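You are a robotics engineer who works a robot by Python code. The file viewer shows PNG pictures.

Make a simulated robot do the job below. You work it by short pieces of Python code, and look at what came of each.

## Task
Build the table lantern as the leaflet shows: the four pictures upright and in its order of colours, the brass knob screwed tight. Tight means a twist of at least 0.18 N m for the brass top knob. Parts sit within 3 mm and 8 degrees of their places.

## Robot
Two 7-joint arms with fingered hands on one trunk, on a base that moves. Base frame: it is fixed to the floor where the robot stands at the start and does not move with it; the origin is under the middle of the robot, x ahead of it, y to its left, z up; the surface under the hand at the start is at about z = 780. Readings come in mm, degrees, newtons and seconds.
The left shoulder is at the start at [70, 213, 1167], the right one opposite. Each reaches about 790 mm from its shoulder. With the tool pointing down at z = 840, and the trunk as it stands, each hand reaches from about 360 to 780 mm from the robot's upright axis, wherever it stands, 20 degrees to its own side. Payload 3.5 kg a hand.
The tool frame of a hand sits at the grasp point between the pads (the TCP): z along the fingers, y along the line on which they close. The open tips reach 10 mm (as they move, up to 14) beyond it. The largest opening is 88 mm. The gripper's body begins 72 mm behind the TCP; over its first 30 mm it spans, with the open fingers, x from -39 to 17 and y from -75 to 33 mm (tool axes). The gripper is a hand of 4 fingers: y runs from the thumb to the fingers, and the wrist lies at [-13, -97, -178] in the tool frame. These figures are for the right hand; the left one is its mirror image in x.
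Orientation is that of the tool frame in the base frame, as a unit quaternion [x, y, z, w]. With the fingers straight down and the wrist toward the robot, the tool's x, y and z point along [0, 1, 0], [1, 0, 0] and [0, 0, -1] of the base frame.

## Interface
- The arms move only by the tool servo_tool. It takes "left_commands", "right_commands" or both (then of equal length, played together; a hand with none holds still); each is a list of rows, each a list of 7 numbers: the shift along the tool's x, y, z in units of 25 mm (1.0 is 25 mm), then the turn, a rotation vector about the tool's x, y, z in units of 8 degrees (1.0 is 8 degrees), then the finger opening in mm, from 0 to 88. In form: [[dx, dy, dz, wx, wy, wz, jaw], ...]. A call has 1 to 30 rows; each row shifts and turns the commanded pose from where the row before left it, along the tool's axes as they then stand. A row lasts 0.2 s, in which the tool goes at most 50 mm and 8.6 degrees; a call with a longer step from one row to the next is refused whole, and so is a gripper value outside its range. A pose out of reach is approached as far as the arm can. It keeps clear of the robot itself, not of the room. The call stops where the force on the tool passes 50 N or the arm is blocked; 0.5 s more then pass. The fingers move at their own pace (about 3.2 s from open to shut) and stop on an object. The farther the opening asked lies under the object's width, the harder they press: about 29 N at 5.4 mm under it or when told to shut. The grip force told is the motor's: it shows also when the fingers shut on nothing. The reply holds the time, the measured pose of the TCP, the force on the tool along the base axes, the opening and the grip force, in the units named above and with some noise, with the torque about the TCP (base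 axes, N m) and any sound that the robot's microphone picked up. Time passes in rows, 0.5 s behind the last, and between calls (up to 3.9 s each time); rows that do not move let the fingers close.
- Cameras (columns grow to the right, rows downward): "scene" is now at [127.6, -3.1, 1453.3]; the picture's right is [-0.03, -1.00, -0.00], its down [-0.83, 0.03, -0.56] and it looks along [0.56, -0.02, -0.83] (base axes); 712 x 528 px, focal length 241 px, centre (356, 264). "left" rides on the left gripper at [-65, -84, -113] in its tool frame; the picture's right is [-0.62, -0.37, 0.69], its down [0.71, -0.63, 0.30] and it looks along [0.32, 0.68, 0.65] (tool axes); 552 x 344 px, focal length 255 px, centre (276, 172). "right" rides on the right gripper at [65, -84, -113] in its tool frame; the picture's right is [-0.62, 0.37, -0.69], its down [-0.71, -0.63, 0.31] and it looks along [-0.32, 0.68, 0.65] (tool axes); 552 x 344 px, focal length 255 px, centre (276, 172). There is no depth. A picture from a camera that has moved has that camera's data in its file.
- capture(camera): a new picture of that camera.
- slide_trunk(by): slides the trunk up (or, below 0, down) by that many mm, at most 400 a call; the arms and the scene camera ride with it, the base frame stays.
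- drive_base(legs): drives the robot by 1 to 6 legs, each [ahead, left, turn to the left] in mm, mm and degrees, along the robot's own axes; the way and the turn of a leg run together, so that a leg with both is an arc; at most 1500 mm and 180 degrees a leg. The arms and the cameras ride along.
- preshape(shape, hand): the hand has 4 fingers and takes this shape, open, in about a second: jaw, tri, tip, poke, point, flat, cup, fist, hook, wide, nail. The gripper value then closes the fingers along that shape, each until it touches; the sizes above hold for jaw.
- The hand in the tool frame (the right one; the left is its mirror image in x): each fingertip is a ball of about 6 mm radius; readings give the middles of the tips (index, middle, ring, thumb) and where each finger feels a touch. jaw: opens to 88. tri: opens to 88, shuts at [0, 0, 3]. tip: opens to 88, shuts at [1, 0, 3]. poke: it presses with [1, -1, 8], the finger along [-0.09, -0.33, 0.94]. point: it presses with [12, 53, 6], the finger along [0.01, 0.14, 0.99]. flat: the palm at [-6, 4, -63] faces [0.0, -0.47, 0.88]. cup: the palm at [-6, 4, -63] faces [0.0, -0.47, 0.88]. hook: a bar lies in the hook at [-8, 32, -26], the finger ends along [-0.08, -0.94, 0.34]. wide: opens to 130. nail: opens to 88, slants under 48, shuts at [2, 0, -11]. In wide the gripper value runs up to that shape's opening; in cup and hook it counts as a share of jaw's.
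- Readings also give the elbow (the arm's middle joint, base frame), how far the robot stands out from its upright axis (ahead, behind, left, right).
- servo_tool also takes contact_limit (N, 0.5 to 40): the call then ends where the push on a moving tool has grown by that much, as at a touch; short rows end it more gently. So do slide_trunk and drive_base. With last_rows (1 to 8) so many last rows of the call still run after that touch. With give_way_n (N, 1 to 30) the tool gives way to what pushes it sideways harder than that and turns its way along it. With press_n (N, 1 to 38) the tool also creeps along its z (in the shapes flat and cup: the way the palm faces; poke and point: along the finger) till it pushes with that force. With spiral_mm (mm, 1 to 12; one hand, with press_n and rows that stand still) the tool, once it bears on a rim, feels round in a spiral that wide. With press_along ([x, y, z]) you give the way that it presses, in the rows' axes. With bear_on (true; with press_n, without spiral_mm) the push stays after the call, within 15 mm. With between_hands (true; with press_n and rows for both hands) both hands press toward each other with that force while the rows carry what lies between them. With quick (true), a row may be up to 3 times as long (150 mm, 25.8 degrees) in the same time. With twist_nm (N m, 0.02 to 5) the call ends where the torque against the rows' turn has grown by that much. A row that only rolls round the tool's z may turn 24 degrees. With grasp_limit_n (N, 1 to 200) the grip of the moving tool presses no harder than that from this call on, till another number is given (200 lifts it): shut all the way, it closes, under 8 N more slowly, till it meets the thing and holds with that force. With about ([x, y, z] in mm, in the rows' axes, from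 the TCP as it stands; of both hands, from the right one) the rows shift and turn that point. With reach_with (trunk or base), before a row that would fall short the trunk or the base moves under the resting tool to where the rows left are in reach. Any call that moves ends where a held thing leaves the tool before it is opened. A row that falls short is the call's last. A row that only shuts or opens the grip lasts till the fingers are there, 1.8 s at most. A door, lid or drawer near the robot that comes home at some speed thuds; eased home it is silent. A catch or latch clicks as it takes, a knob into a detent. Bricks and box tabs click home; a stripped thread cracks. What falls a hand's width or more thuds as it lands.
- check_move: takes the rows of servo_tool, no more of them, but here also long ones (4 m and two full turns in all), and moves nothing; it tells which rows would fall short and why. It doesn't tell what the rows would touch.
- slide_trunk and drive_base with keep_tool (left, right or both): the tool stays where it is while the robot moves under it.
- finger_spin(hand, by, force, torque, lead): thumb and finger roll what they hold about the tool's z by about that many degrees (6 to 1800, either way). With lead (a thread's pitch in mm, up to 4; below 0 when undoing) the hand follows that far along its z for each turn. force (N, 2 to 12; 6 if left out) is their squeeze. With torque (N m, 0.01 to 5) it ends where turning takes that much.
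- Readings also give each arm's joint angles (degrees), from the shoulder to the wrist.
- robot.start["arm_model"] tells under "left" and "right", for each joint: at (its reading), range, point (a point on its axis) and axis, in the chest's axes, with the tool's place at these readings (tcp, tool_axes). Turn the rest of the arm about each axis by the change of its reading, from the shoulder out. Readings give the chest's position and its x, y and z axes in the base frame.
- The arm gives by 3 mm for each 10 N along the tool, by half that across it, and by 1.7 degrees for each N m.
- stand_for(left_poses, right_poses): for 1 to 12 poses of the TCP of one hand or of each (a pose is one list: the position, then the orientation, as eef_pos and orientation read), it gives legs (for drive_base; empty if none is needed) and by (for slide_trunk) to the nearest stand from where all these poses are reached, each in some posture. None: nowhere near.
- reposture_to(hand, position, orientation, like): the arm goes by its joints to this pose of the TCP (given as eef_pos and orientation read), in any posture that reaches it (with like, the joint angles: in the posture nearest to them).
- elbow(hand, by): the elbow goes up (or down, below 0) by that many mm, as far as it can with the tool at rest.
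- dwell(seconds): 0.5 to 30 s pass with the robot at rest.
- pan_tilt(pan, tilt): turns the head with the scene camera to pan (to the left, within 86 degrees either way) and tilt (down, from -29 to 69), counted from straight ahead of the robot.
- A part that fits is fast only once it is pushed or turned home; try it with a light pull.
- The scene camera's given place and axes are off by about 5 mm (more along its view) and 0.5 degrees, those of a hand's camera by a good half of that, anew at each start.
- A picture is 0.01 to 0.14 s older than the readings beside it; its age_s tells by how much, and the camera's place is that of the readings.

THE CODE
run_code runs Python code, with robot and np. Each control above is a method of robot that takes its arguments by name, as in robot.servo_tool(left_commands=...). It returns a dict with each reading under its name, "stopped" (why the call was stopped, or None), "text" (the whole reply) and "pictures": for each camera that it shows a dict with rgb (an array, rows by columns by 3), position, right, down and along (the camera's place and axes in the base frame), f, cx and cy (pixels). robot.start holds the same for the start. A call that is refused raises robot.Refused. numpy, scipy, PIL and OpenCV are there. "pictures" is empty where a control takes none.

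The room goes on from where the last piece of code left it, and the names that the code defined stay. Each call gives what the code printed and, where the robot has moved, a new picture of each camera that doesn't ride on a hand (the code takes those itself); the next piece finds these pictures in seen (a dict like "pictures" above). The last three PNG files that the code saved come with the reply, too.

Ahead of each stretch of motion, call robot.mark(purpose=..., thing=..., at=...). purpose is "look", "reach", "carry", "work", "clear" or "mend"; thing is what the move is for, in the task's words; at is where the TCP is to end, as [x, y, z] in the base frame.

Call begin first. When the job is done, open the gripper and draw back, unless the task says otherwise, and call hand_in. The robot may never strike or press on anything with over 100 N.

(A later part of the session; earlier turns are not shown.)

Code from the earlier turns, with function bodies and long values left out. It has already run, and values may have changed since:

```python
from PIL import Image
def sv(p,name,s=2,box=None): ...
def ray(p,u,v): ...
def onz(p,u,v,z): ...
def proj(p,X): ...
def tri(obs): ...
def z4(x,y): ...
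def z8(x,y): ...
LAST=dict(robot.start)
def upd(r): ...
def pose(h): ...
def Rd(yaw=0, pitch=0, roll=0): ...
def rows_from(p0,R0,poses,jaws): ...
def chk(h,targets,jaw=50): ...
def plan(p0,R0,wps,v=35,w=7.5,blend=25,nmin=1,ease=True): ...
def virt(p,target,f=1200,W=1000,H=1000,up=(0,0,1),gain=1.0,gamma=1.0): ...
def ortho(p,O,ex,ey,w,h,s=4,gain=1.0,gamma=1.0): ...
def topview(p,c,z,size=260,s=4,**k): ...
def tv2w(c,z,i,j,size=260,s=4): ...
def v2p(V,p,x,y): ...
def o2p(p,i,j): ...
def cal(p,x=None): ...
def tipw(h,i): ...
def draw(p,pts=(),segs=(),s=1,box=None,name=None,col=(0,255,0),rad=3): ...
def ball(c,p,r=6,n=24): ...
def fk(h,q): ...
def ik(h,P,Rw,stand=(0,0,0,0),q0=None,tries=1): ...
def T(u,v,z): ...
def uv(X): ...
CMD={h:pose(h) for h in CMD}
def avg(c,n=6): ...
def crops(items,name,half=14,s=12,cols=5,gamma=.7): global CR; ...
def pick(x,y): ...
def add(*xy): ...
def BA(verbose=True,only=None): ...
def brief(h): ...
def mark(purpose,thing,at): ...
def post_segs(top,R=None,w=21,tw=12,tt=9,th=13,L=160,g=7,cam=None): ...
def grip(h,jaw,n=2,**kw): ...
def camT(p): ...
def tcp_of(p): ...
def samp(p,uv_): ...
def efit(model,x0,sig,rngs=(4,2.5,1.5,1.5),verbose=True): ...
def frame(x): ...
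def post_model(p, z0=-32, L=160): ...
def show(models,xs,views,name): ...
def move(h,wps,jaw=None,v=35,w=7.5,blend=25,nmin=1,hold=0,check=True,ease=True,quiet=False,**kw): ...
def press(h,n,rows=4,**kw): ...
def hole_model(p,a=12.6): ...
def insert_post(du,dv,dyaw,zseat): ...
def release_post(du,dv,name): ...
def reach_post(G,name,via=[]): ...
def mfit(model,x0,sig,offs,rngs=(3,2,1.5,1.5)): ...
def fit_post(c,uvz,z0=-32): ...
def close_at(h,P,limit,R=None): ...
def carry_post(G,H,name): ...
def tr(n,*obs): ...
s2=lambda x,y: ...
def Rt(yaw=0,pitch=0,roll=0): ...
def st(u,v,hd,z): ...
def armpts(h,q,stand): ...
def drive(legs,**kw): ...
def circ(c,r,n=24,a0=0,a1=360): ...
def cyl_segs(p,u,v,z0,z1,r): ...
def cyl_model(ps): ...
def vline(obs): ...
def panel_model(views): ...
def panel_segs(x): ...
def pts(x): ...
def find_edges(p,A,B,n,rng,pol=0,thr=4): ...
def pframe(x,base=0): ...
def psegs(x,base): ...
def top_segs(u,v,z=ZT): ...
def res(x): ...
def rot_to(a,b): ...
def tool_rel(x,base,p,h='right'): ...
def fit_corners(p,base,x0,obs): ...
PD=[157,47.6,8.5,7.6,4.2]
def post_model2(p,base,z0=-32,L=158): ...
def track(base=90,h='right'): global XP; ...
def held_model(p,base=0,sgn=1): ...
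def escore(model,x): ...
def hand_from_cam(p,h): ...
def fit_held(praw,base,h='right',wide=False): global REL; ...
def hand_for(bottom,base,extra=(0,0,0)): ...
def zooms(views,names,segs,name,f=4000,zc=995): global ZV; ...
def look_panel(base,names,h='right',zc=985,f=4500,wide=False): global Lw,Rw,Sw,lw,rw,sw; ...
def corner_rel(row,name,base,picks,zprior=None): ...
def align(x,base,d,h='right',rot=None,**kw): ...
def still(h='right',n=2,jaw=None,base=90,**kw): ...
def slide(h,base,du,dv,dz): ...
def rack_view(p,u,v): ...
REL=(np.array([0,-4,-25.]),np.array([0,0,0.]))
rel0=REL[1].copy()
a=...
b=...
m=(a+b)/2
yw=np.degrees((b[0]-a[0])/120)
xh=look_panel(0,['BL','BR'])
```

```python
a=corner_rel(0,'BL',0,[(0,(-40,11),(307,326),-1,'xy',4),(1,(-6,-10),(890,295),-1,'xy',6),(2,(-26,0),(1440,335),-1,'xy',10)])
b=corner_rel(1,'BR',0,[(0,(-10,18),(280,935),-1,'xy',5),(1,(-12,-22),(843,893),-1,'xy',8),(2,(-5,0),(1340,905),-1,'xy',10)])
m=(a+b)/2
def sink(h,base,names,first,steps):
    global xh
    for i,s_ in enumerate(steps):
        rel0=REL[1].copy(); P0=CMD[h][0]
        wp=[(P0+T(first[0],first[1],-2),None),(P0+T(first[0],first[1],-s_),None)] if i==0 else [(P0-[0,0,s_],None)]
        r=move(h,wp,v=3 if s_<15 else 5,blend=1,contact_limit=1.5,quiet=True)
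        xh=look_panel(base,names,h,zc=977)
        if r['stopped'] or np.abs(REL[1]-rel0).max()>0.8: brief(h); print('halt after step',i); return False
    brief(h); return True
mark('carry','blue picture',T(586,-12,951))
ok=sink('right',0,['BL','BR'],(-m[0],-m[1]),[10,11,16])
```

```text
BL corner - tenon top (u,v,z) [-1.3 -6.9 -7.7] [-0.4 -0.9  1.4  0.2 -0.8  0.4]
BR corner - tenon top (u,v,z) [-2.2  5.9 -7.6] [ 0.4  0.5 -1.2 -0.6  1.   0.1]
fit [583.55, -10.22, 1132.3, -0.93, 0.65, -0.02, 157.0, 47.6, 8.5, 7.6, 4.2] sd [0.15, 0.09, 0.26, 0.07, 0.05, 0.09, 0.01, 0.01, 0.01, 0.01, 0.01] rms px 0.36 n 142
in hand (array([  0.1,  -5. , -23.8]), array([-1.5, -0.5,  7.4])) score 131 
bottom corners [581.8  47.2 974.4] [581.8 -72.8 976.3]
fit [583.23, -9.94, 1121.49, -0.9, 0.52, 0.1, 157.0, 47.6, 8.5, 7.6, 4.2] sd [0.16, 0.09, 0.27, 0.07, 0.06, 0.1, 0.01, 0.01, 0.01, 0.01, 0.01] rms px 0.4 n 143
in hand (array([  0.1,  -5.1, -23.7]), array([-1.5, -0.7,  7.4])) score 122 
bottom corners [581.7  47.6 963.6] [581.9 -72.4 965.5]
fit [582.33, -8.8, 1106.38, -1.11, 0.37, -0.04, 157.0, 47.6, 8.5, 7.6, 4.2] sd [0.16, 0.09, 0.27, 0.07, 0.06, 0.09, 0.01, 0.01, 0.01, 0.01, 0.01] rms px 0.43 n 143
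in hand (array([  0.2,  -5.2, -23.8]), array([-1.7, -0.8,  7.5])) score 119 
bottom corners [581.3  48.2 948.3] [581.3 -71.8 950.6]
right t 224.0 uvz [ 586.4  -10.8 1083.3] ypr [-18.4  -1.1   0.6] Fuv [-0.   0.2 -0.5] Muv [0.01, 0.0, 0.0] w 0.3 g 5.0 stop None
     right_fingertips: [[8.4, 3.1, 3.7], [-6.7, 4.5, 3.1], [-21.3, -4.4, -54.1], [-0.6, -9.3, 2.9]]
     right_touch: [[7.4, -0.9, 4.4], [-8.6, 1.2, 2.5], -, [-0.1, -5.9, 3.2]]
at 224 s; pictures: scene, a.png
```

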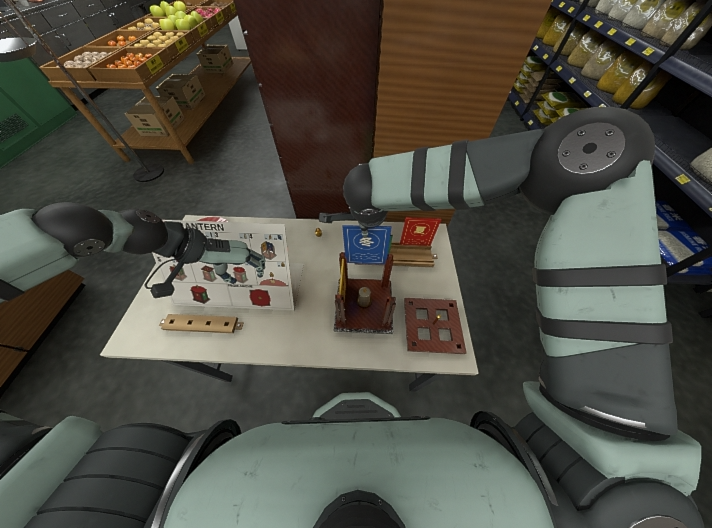

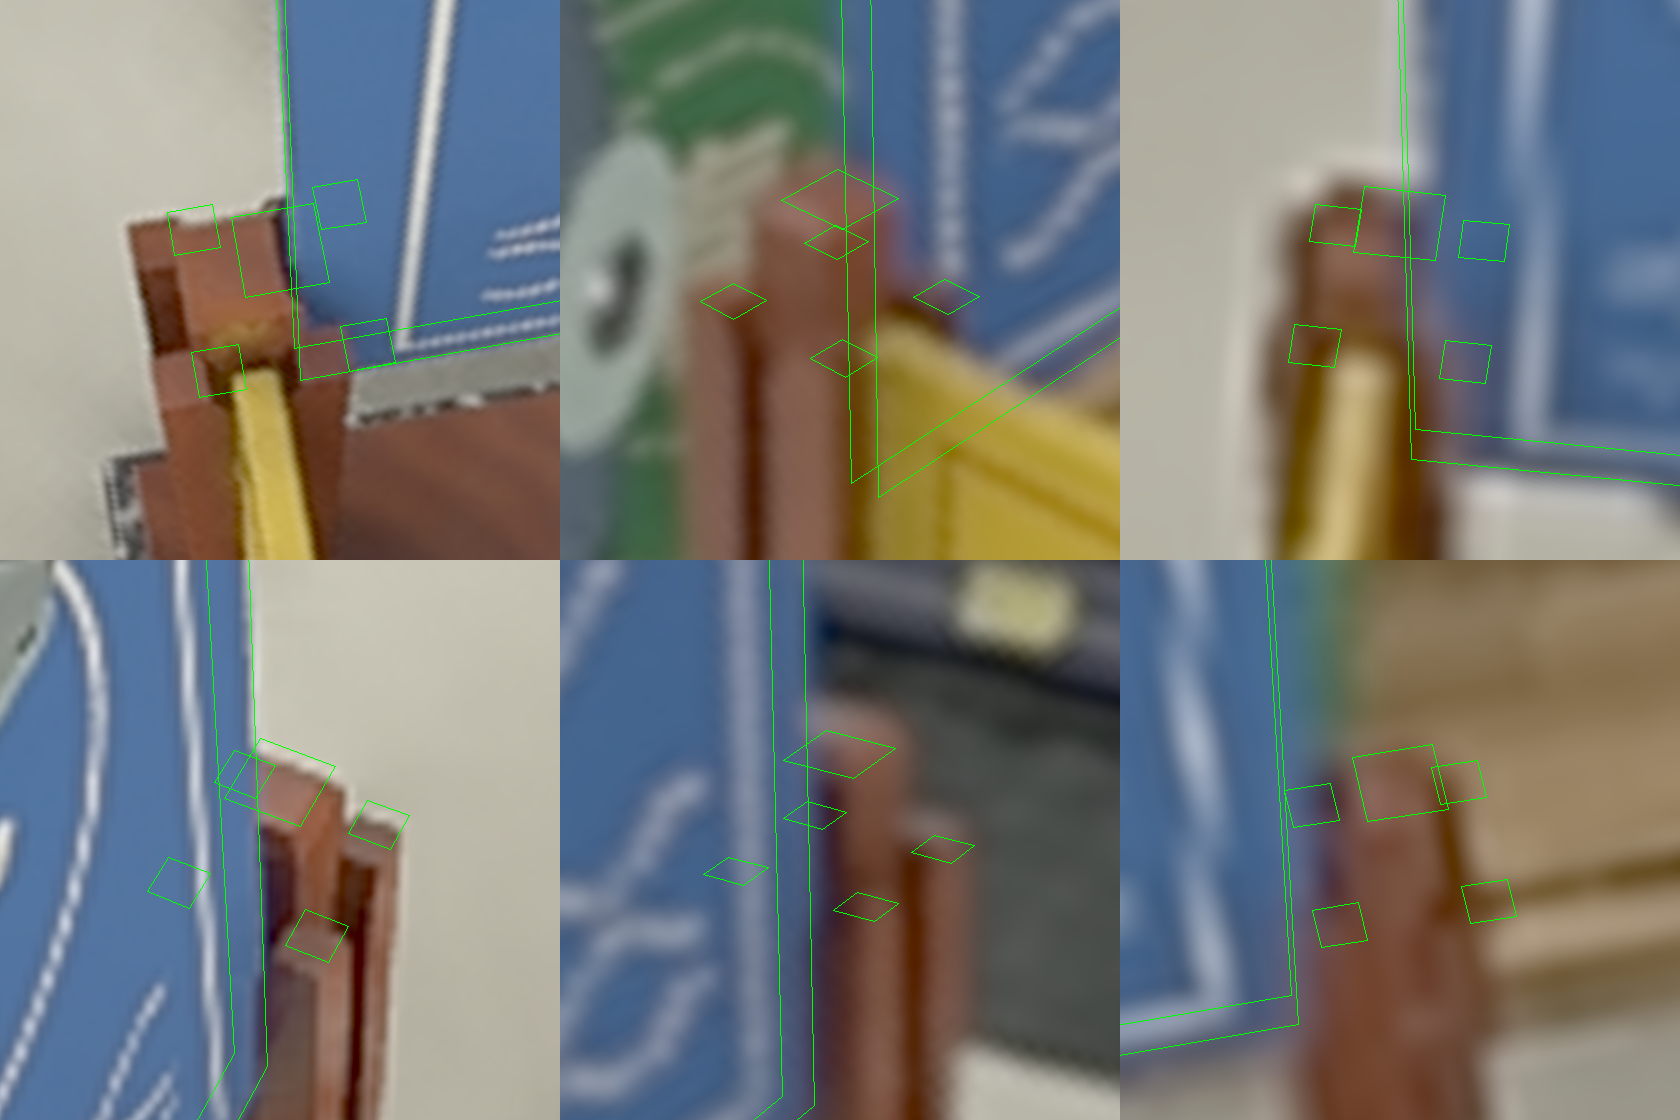

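```python
import inspect
brief('right')
```

```text
right t 224.0 uvz [ 586.4  -10.8 1083.3] ypr [-18.4  -1.1   0.6] Fuv [-0.   0.2 -0.5] Muv [0.01, 0.0, 0.0] w 0.3 g 5.0 stop None
     right_fingertips: [[8.4, 3.1, 3.7], [-6.7, 4.5, 3.1], [-21.3, -4.4, -54.1], [-0.6, -9.3, 2.9]]
     right_touch: [[7.4, -0.9, 4.4], [-8.6, 1.2, 2.5], -, [-0.1, -5.9, 3.2]]
at 224 s; pictures: none, as the robot has not moved
```

```python
mark('carry','blue picture',T(585.5,-13,950))
r=slide('right',0,-0.8,-2.2,-142)
Rw=avg('right');Lw=avg('left');Sw=avg('scene')
sv(Lw,'a.png',2); sv(Rw,'b.png',2)
```

```text
right t 226.1 uvz [ 586.4  -12.2 1047.1] ypr [-18.4  -1.1   0.6] Fuv [ 0.7  0.6 -0.7] Muv [0.01, -0.01, 0.0] w 0.3 g 5.4 stop None
     right_fingertips: [[8.4, 3.1, 3.7], [-6.7, 4.5, 3.1], [-21.3, -4.4, -54.1], [-0.6, -9.3, 2.9]]
     right_touch: [[6.4, -0.6, 3.6], [-8.1, 1.5, 1.6], -, [0.0, -4.7, 2.8]]
right t 230.9 uvz [584.8 -12.2 950.7] ypr [-18.4  -1.1   0.6] Fuv [ 0.1 -0.4  1.3] Muv [-0.01, 0.04, 0.03] w 0.3 g 4.4 stop stopped in row 12 (right hand): the force on the tool changed by as much as was asked; the commanded pose now lies on the row's line, as far along as the tool got
     right_fingertips: [[8.4, 3.1, 3.7], [-7.2, 5.7, 1.4], [-21.3, -4.4, -54.1], [-0.6, -9.3, 2.9]]
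     right_touch: [[6.5, -1.1, 4.4], [-8.2, 0.6, 1.9], -, [0.8, -4.6, 3.0]]
     stopped in row 12 (right hand): the force on the tool changed by as much as was asked; the commanded pose now lies on the row's line, as far along as the tool got
at 231 s; pictures: scene, a.png, b.png
```

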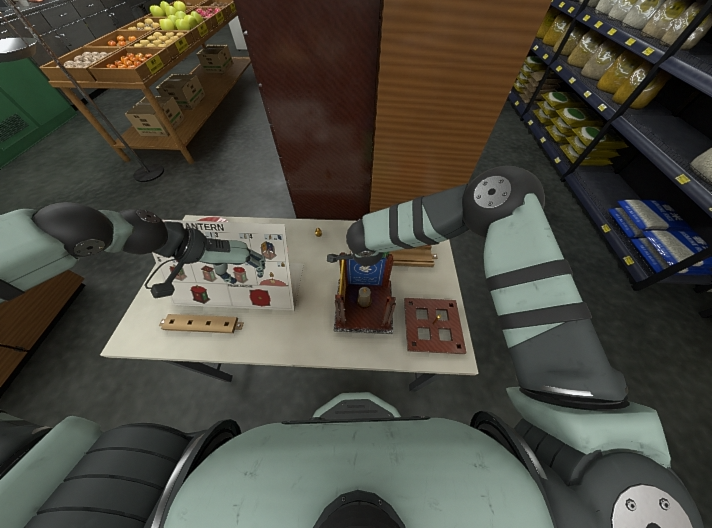

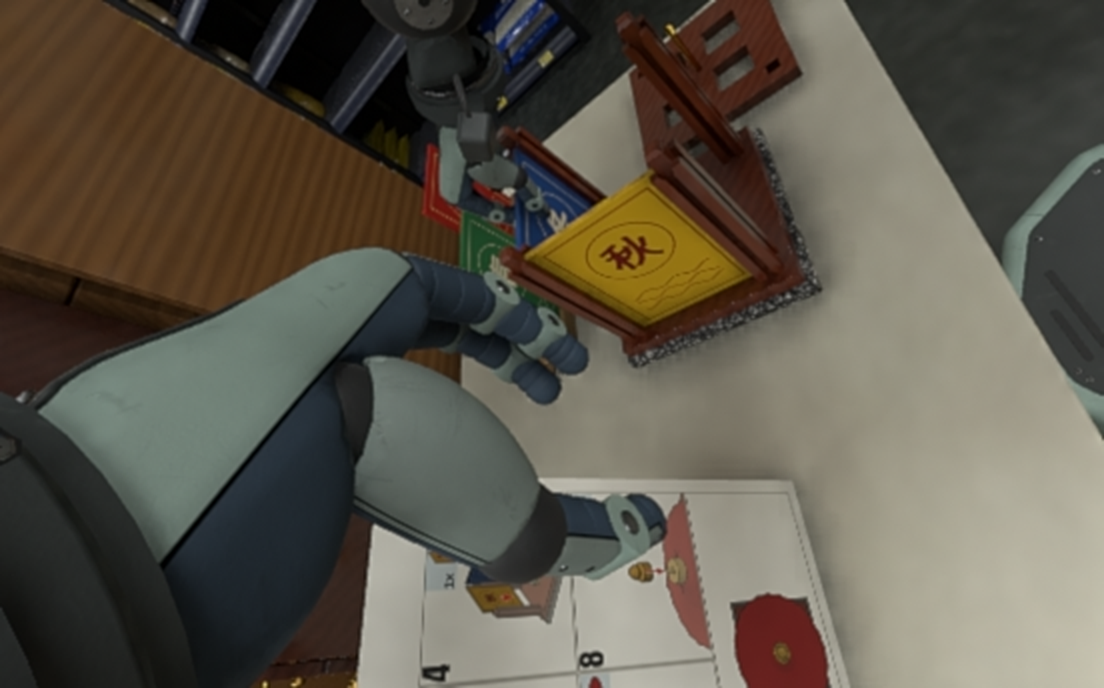

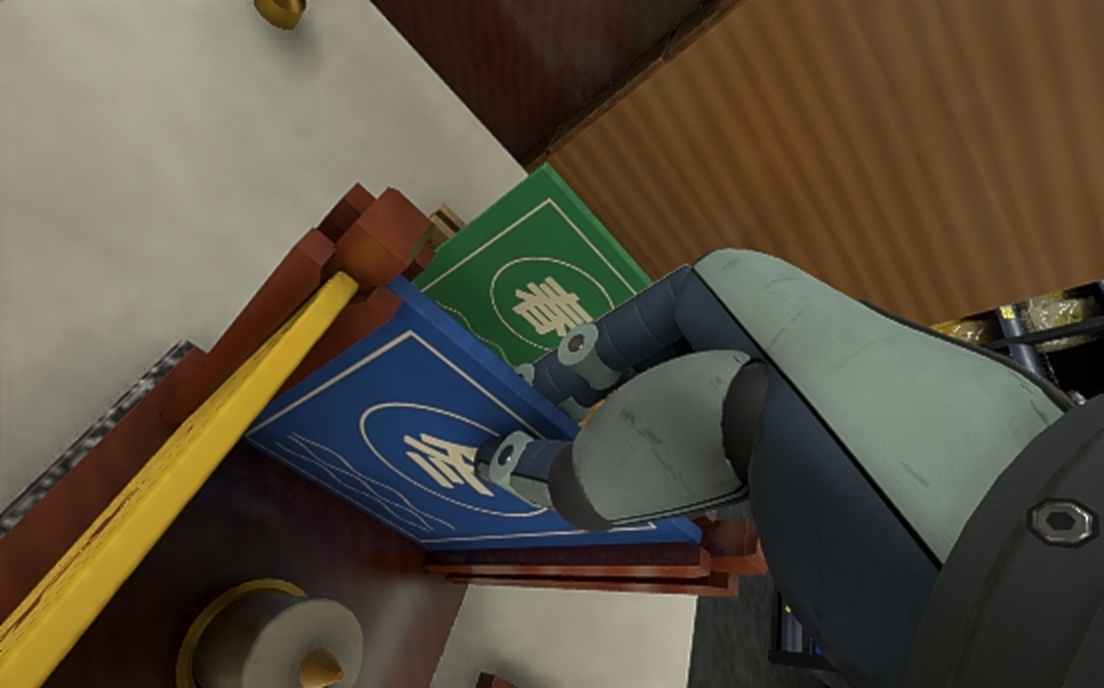

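```python
S0=(47,-23,-6.7,80)
q0=LAST['right_joint angles']
for nm,P,R in [('red pick',T(776,-209,922),Rt(0)),('red above',T(776,-209,1000),Rt(0)),('red up',T(700,-209,1135),Rt(0)),('front top',T(452,-17,1130),Rt(-8)),('front seat',T(452,-17,950),Rt(-8)),
               ('green pick',T(698,-39,922),Rt(0)),('green up',T(698,-100,1135),Rt(30)),('right top',T(516,-81,1130),Rt(82)),('right seat',T(516,-81,950),Rt(82))]:
    e=ik('right',P,R,S0,q0,tries=3); print(nm,e[:3],np.round(e[3]))
print(chk('right',[(T(585,-12,1020),Rt(-7)),(T(776,-209,1000),Rt(0)),(T(776,-209,922),Rt(0)),(T(776,-209,960),Rt(0)),(T(650,-209,1135),Rt(0)),(T(452,-17,1135),Rt(-8)),(T(452,-17,950),Rt(-8))])['text'])
```

```text
red pick (0.0, 4, 37) [ 91.  16.  47.  39.  30.  -8. -43.]
red above (0.0, 2, 42) [102.  19.  46.  48.  37.  -9. -42.]
red up (0.0, 5, 36) [129.  29.  45.  79.  48.  -8. -33.]
front top (0.0, 4, 17) [148.   3.  64. 127.  64.  -7.  39.]
front seat (0.0, 2, 12) [117. -11.  50. 122.  67.  22.  51.]
green pick (0.0, 2, 31) [ 91.   8.  64.  61.  49.  18. -32.]
green up (0.0, 5, 41) [121.  24.  56.  73.  43. -16. -57.]
right top (0.0, 4, 37) [123.  44.  68. 107.  45. -29. -91.]
right seat (0.0, 4, 39) [112.  35.  39. 105.  12. -14. -95.]
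every row is in reach
right fingertips at the last pose, as now bent (base frame): [[448.0, -96.0, 946.0], [446.0, -112.0, 948.0], [431.0, -122.0, 1004.0], [434.0, -100.0, 947.0]]
at 231 s; pictures: scene
```

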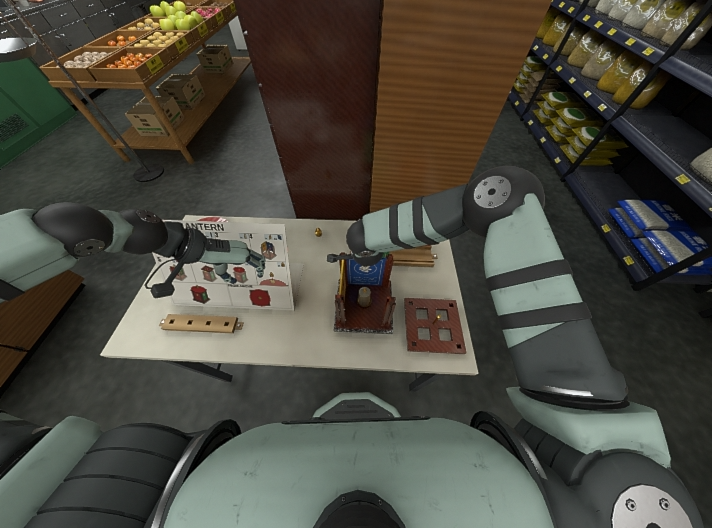

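```python
mark('clear','blue picture',T(585,-12,1015))
grip('right',34,1)
P0=CMD['right'][0]
move('right',[(P0+[0,0,50],None)],v=20,quiet=True,contact_limit=None) if False else None
mark('reach','red picture',T(776,-209,922))
move('right',[(P0+[0,0,75],None),(T(700,-130,1025),Rt(-3)),(T(776,-209,985),Rt(0))],v=30,blend=30)
Rw=avg('right'); rack_view(Rw,772,-209)
```

```text
right t 232.6 uvz [584.3 -12.1 950.8] ypr [-18.3  -1.1   0.6] Fuv [ 0.   0.5 -0.2] Muv [0.04, 0.01, -0.03] w 32.6 g 0.1 stop None
     right_mean force: [0.13, -0.03, 0.17]
     right_fingertips: [[7.8, 22.3, 3.3], [-8.0, 23.1, 3.3], [-21.4, -6.1, -48.0], [-0.9, -23.9, 3.0]]
right t 235.8 uvz [ 775.  -206.9  989.6] ypr [-10.9  -0.1  -0.1] Fuv [-0.   0.1 -0.3] Muv [-0.01, 0.01, -0.01] w 32.7 g 0.0 stop None
     right_fingertips: [[7.8, 22.3, 3.3], [-8.0, 23.1, 3.3], [-21.4, -6.1, -48.0], [-0.9, -23.9, 3.0]]
hand by cam [ 775.6 -206.9  989.3] cmd [ 776. -209.  985.]
at 236 s; pictures: scene, a.png, b.png
```

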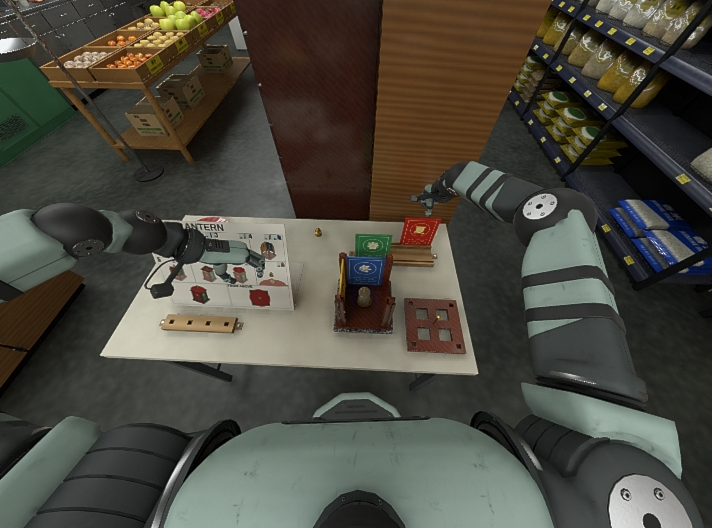

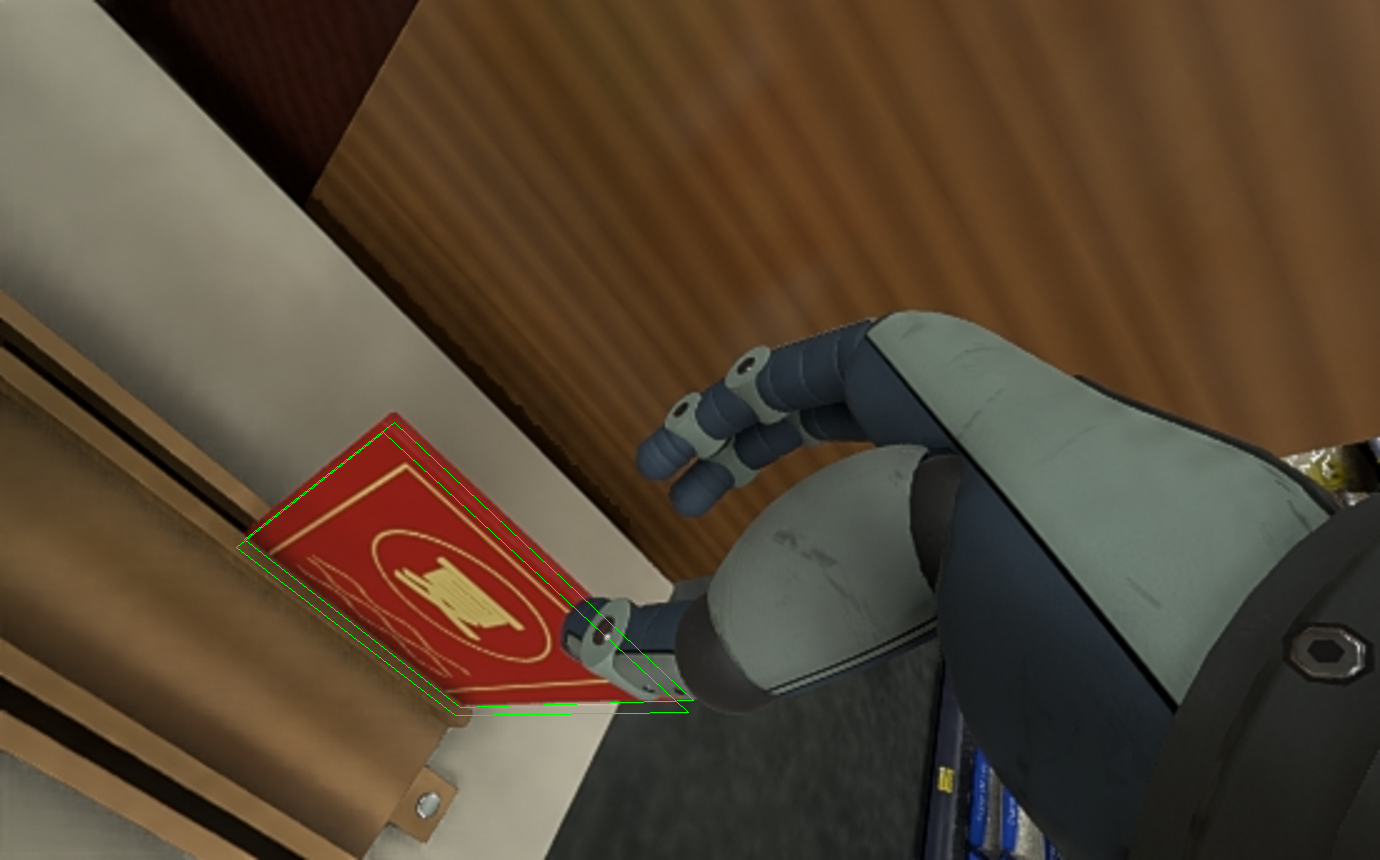

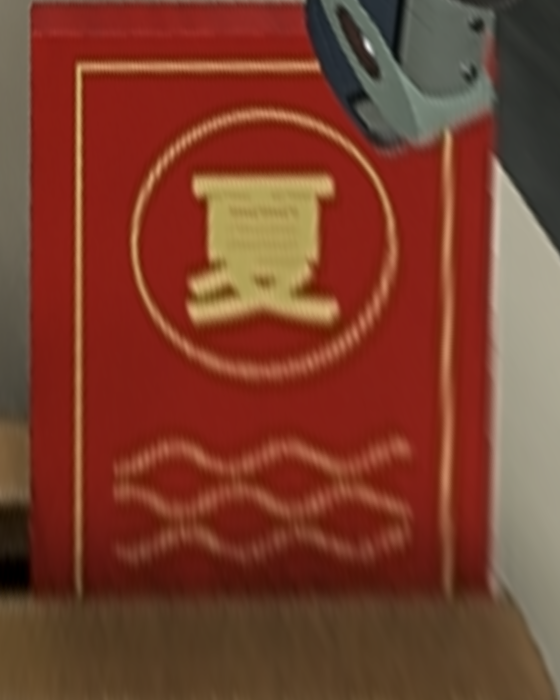

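```python
print(PD)
def rack_model(p):
    def m(x):
        f,R=pframe(x,0); H,bx,bt,bb,t=x[6:11]; t=t/2; w=60
        return [(p,f(t,w,-4),f(t,w,-H+30),20),(p,f(-t,-w,-14),f(-t,-w,-H+30),20),(p,f(t,w-2,0),f(t,-10,0),14),
                (p,f(-t,bx,-12),f(-t,bx,-H+30),-20),(p,f(-t,-bx,-32),f(-t,-bx,-H+30),-20),(p,f(-t,bx-3,-bt),f(-t,0,-bt),-12)]
    return m
def fit_rack(praw,u,v):
    p=cal(praw); m=rack_model(p)
    x=mfit(m,[u,v,950,0,0,0,*PD],[5,5,5,.5,2,1,.01,.01,.01,.01,.01],[(0,),(3,0,0),(0,0,3),(3,2,3),(-3,0,0)],rngs=(6,4,2,1.2))
    print(np.round(x[:6],1),escore(m,x)); draw(p,segs=psegs(x,0),s=2.5,name='a.png'); return x
xr=fit_rack(Rw,773,-208)
```

```text
[157, 47.6, 8.5, 7.6, 4.2]
fit [774.8, -206.91, 947.71, 0.09, -0.03, 0.19, 157.0, 47.6, 8.5, 7.6, 4.2] sd [0.3, 0.12, 0.7, 0.11, 0.2, 0.19, 0.01, 0.01, 0.01, 0.01, 0.01] rms px 0.21 n 106
[ 774.8 -206.9  947.7    0.1   -0.     0.2] 98.39793400496801
at 236 s; pictures: a.png
```

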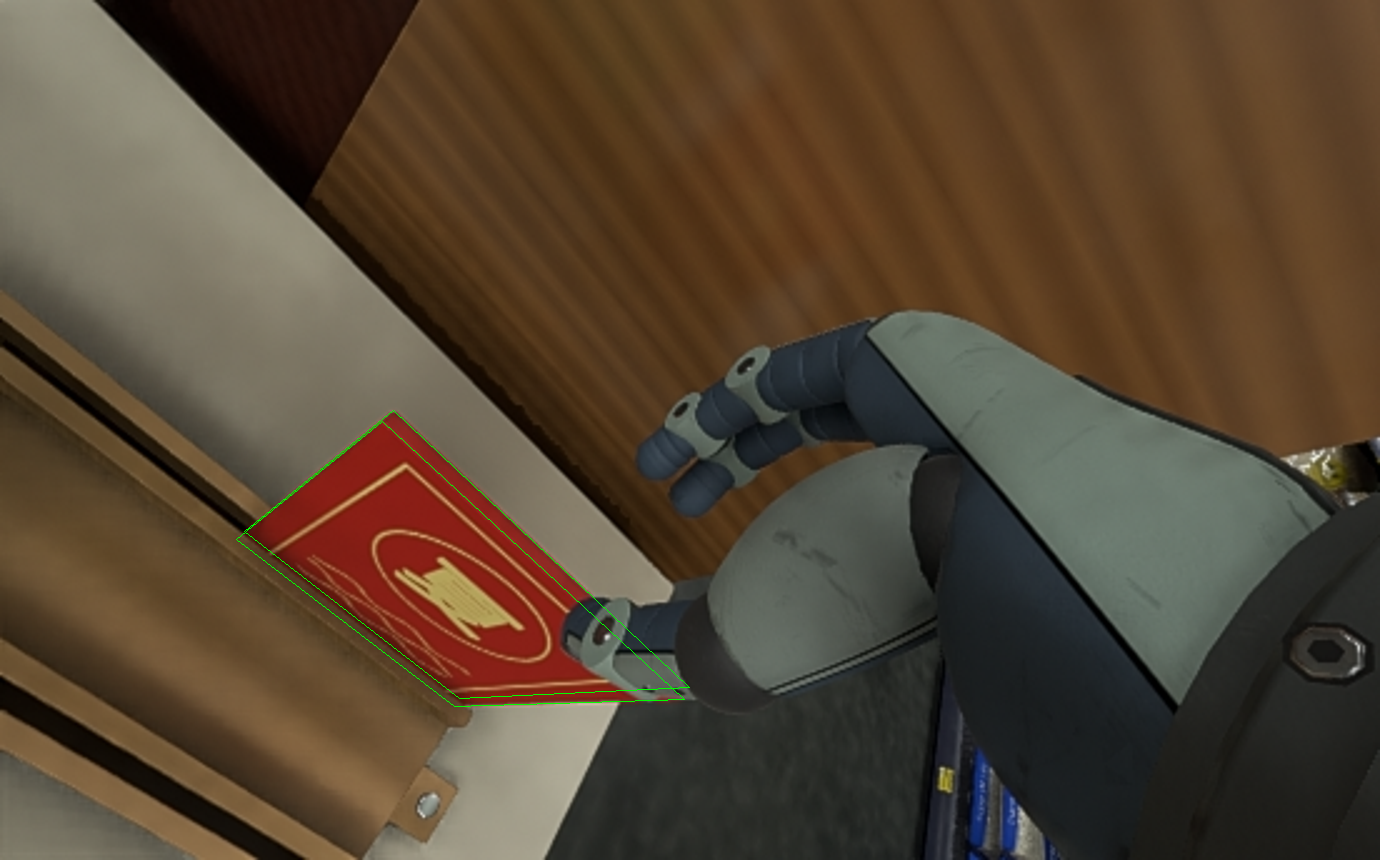

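```python
Pg=CMD['right'][0]+T(2.0,0,-67)
r=move('right',[(Pg,None)],v=20,quiet=True)
close_at('right',Pg,5)
mark('carry','red picture',T(452,-17,950))
r=move('right',[(Pg+[0,0,28],None)],v=8,contact_limit=4)
REL=(np.array([0,-3,-25.]),np.zeros(3))
Rw=avg('right'); xh=fit_held(Rw,0,wide=True)
draw(cal(Rw),segs=psegs(xh,0),s=2.5,name='a.png');
```

```text
right t 239.8 uvz [ 775.7 -206.8  923.2] ypr [-11.  -0.   0.] Fuv [-0.4  0.7  0.1] Muv [0.02, 0.01, -0.03] w 0.1 g 4.7 stop None
     right_mean force: [0.23, 0.11, 0.26]
     right_fingertips: [[6.5, 3.8, 4.1], [-7.3, 5.8, 2.1], [-20.0, -6.0, -50.7], [0.3, -9.3, 3.3]]
     right_touch: [[6.7, 0.5, 4.2], [-8.3, 0.4, 2.7], -, [0.0, -4.1, 3.2]]
right t 241.8 uvz [ 777.2 -207.7  948.7] ypr [-11.   -0.1  -0.1] Fuv [ 0.6 -0.2 -0.6] Muv [-0.01, -0.03, -0.05] w 0.1 g 4.8 stop None
     right_fingertips: [[6.5, 3.8, 4.1], [-7.3, 5.8, 2.1], [-20.7, -3.8, -53.3], [-1.2, -9.0, 3.3]]
     right_touch: [[5.3, -0.1, 4.0], [-7.7, 1.7, 2.9], -, [-0.2, -3.4, 2.9]]
fit [772.71, -205.95, 973.82, -0.29, 0.76, 8.61, 157.0, 47.6, 8.5, 7.6, 4.2] sd [0.17, 0.08, 0.27, 0.06, 0.05, 0.09, 0.01, 0.01, 0.01, 0.01, 0.01] rms px 0.38 n 142
in hand (array([ -0. ,  -4.1, -24.3]), array([-0.1,  0.6,  8.6])) score 129 
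bottom corners [ 761.7 -147.6  816.6] [ 779.7 -266.2  817.1]
at 242 s; pictures: scene, a.png
```

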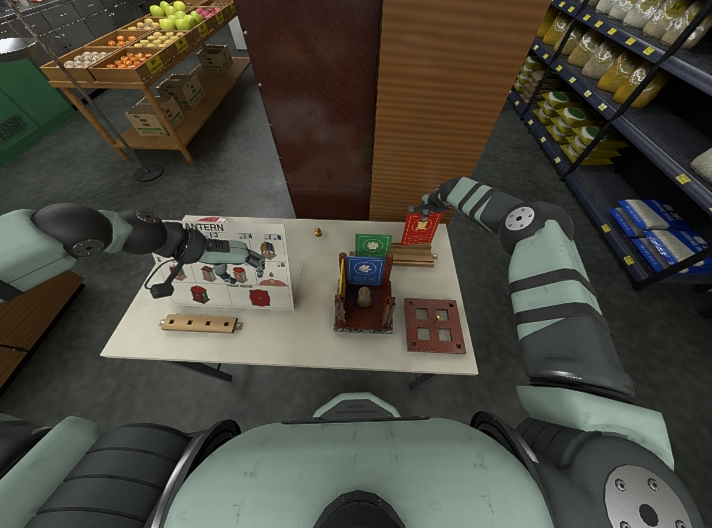

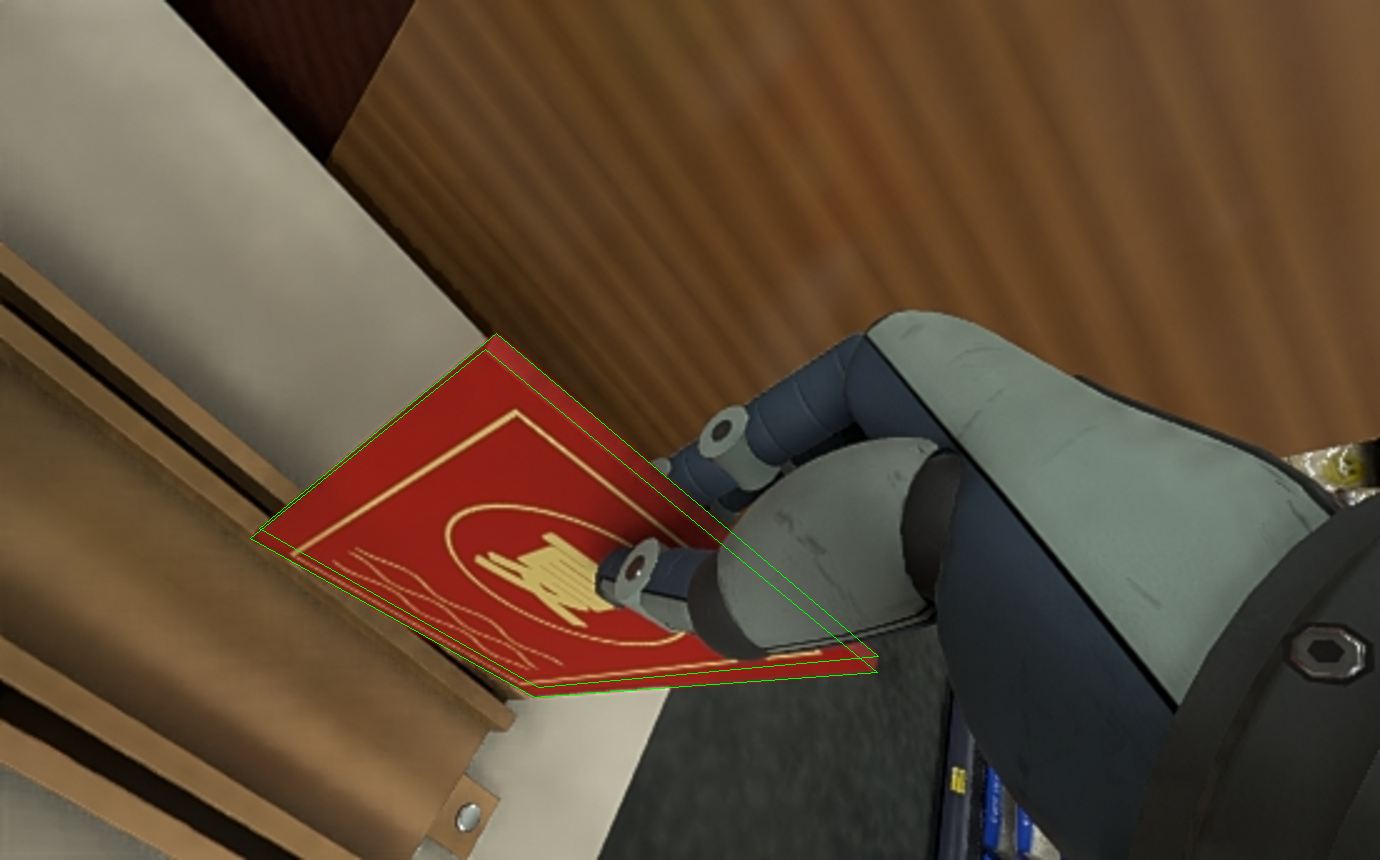

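```python
P,Q=hand_for(T(449,-17.2,998),0)
off=CMD['right'][0]-pose('right')[0]; print(uv(P),uv(off))
P=P+0.6*off
r=move('right',[(T(765,-209,1000),None),(T(560,-190,1150),Q),(P+[0,0,14],Q),(P,Q)],v=28,blend=40)
xh=look_panel(0,['FL','FR'])
```

```text
[ 453.3  -17.7 1130.8] [ 0.8 -1.3 -2.7]
right t 246.5 uvz [ 451.5  -15.5 1134.8] ypr [-19.5   0.5   0.2] Fuv [-0.5 -0.8 -0.2] Muv [-0.0, 0.01, 0.05] w 0.1 g 5.0 stop None
     right_fingertips: [[8.4, 4.9, 4.3], [-7.3, 5.8, 2.1], [-20.7, -3.8, -53.3], [0.1, -9.3, 3.2]]
     right_touch: [[6.5, -0.3, 3.3], [-8.3, 1.6, 3.1], -, [1.0, -4.4, 2.8]]
fit [447.44, -11.97, 1159.58, 0.48, 0.64, -0.88, 157.0, 47.6, 8.5, 7.6, 4.2] sd [0.17, 0.09, 0.26, 0.06, 0.06, 0.09, 0.01, 0.01, 0.01, 0.01, 0.01] rms px 0.39 n 140
in hand (array([  0.6,  -4.3, -25. ]), array([0.3, 1.1, 7.8])) score 126 
bottom corners [ 446.6   49.3 1003.1] [ 444.8  -70.6 1002.1]
at 246 s; pictures: scene, a.png
```

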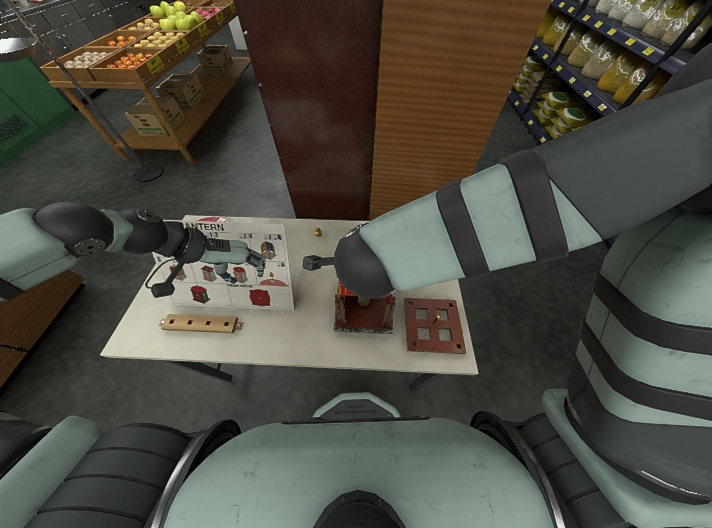

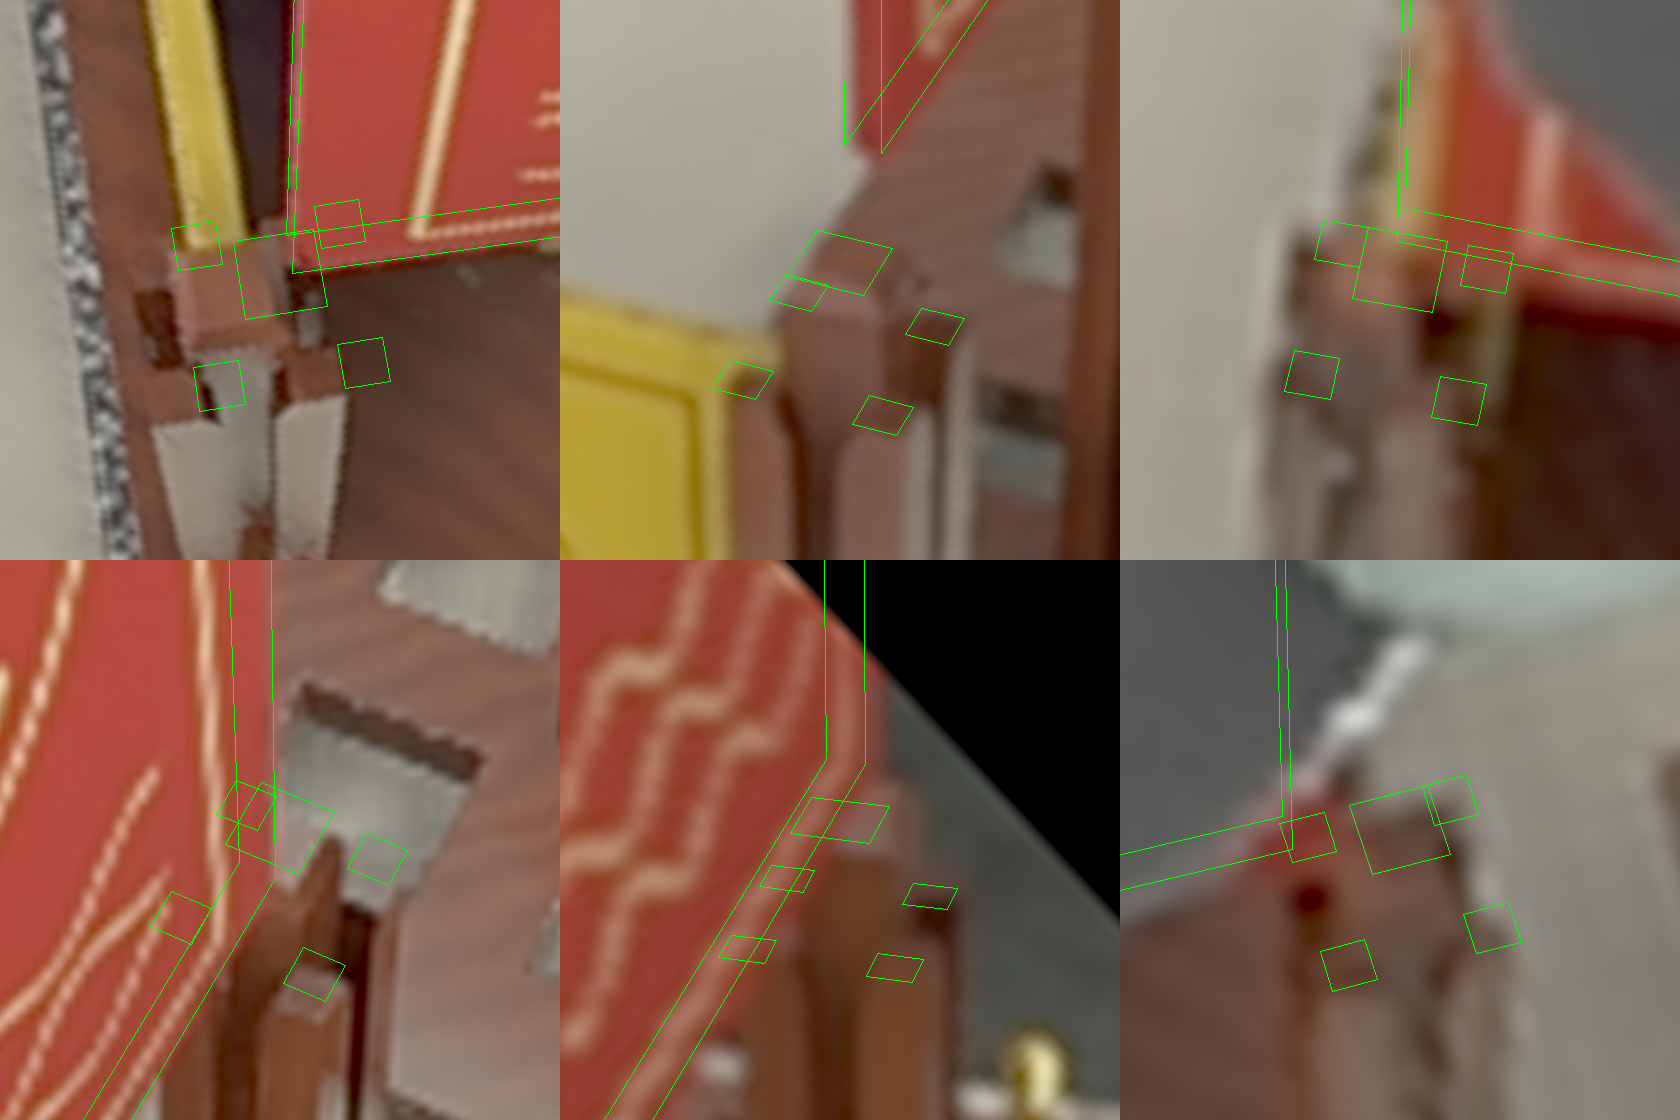

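```python
a=corner_rel(0,'FL',0,[(0,(-53,15),(293,272),-1,'xy',3),(1,(-2,-4),(846,146),1,'xy',4),(2,(-35,10),(1420,285),-1,'y',10)])
b=corner_rel(1,'FR',0,[(0,(4,20),(275,880),-1,'xy',4),(1,(15,-5),(882,778),-1,'xy',6),(2,(-5,15),(1320,865),-1,'y',10)])
Image.fromarray(np.hstack([np.vstack([np.array(draw(v_)) for v_ in col]) for col in ZV])).save('b.png')
```

```text
FL corner - tenon top (u,v,z) [-0.2 -6.8 10.1] [ 0.3  0.7 -0.4  0.1  0.  -1.8]
FR corner - tenon top (u,v,z) [-2.2  9.8 10.3] [ 1.3  0.6 -1.8 -0.3 -0.  -0.8]
at 246 s; pictures: b.png
```

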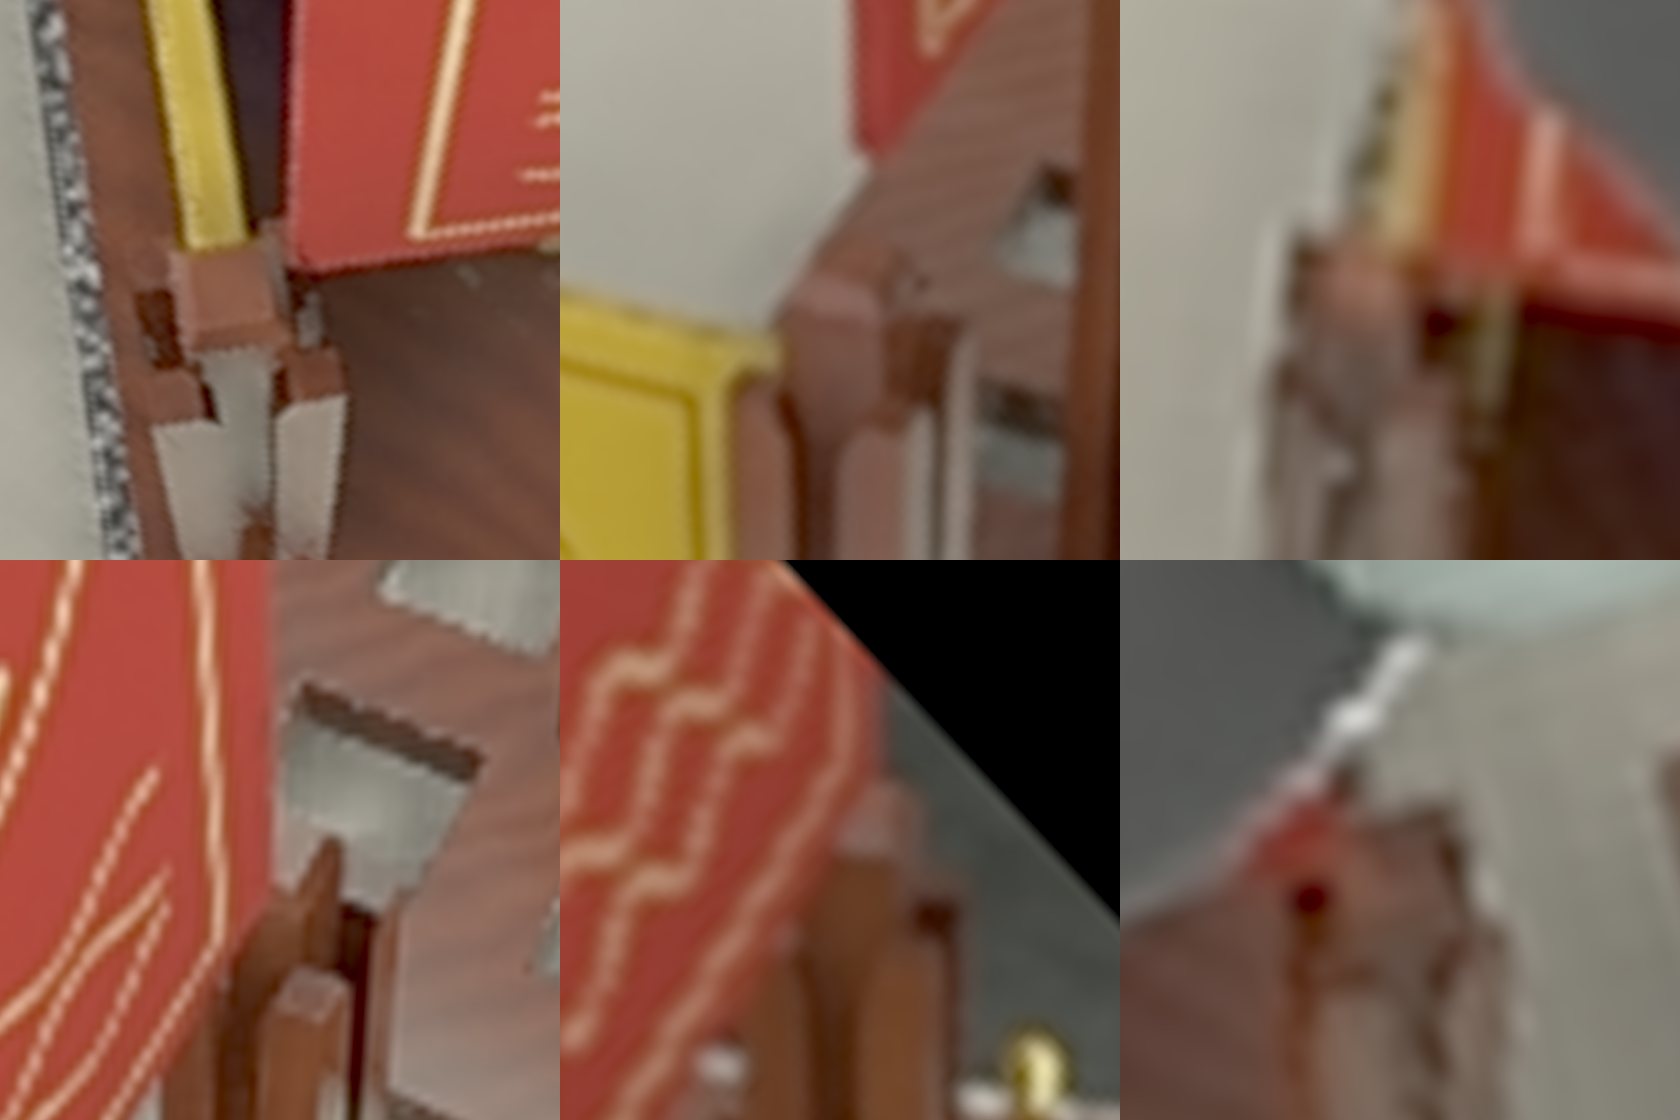

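```python
r=align(xh,0,(1.1,-0.7,-8),rot=(0.3,0.6,-0.9),v=4,contact_limit=1.5)
xh=look_panel(0,['FL','FR'])
Image.fromarray(np.hstack([np.vstack([np.array(draw(v_)) for v_ in col]) for col in ZV])).save('b.png')
```

```text
right t 247.3 uvz [ 450.3  -16.  1125.9] ypr [-18.8   1.3  -0.2] Fuv [ 0.4 -0.6 -0.6] Muv [-0.03, 0.01, 0.0] w 0.1 g 5.0 stop None
     right_fingertips: [[6.7, 3.6, 3.8], [-7.3, 5.8, 2.1], [-20.7, -3.8, -53.3], [0.1, -9.3, 3.2]]
     right_touch: [[6.9, -0.1, 3.6], [-7.9, 1.7, 3.7], -, [0.7, -3.6, 3.1]]
fit [446.59, -13.46, 1150.95, 0.08, -0.19, -0.56, 157.0, 47.6, 8.5, 7.6, 4.2] sd [0.16, 0.09, 0.25, 0.06, 0.05, 0.09, 0.01, 0.01, 0.01, 0.01, 0.01] rms px 0.4 n 142
in hand (array([  0.4,  -4.2, -24.8]), array([0.4, 1.1, 7.3])) score 129 
bottom corners [447.7  46.8 994. ] [446.5 -73.2 993.9]
at 247 s; pictures: scene, a.png, b.png
```

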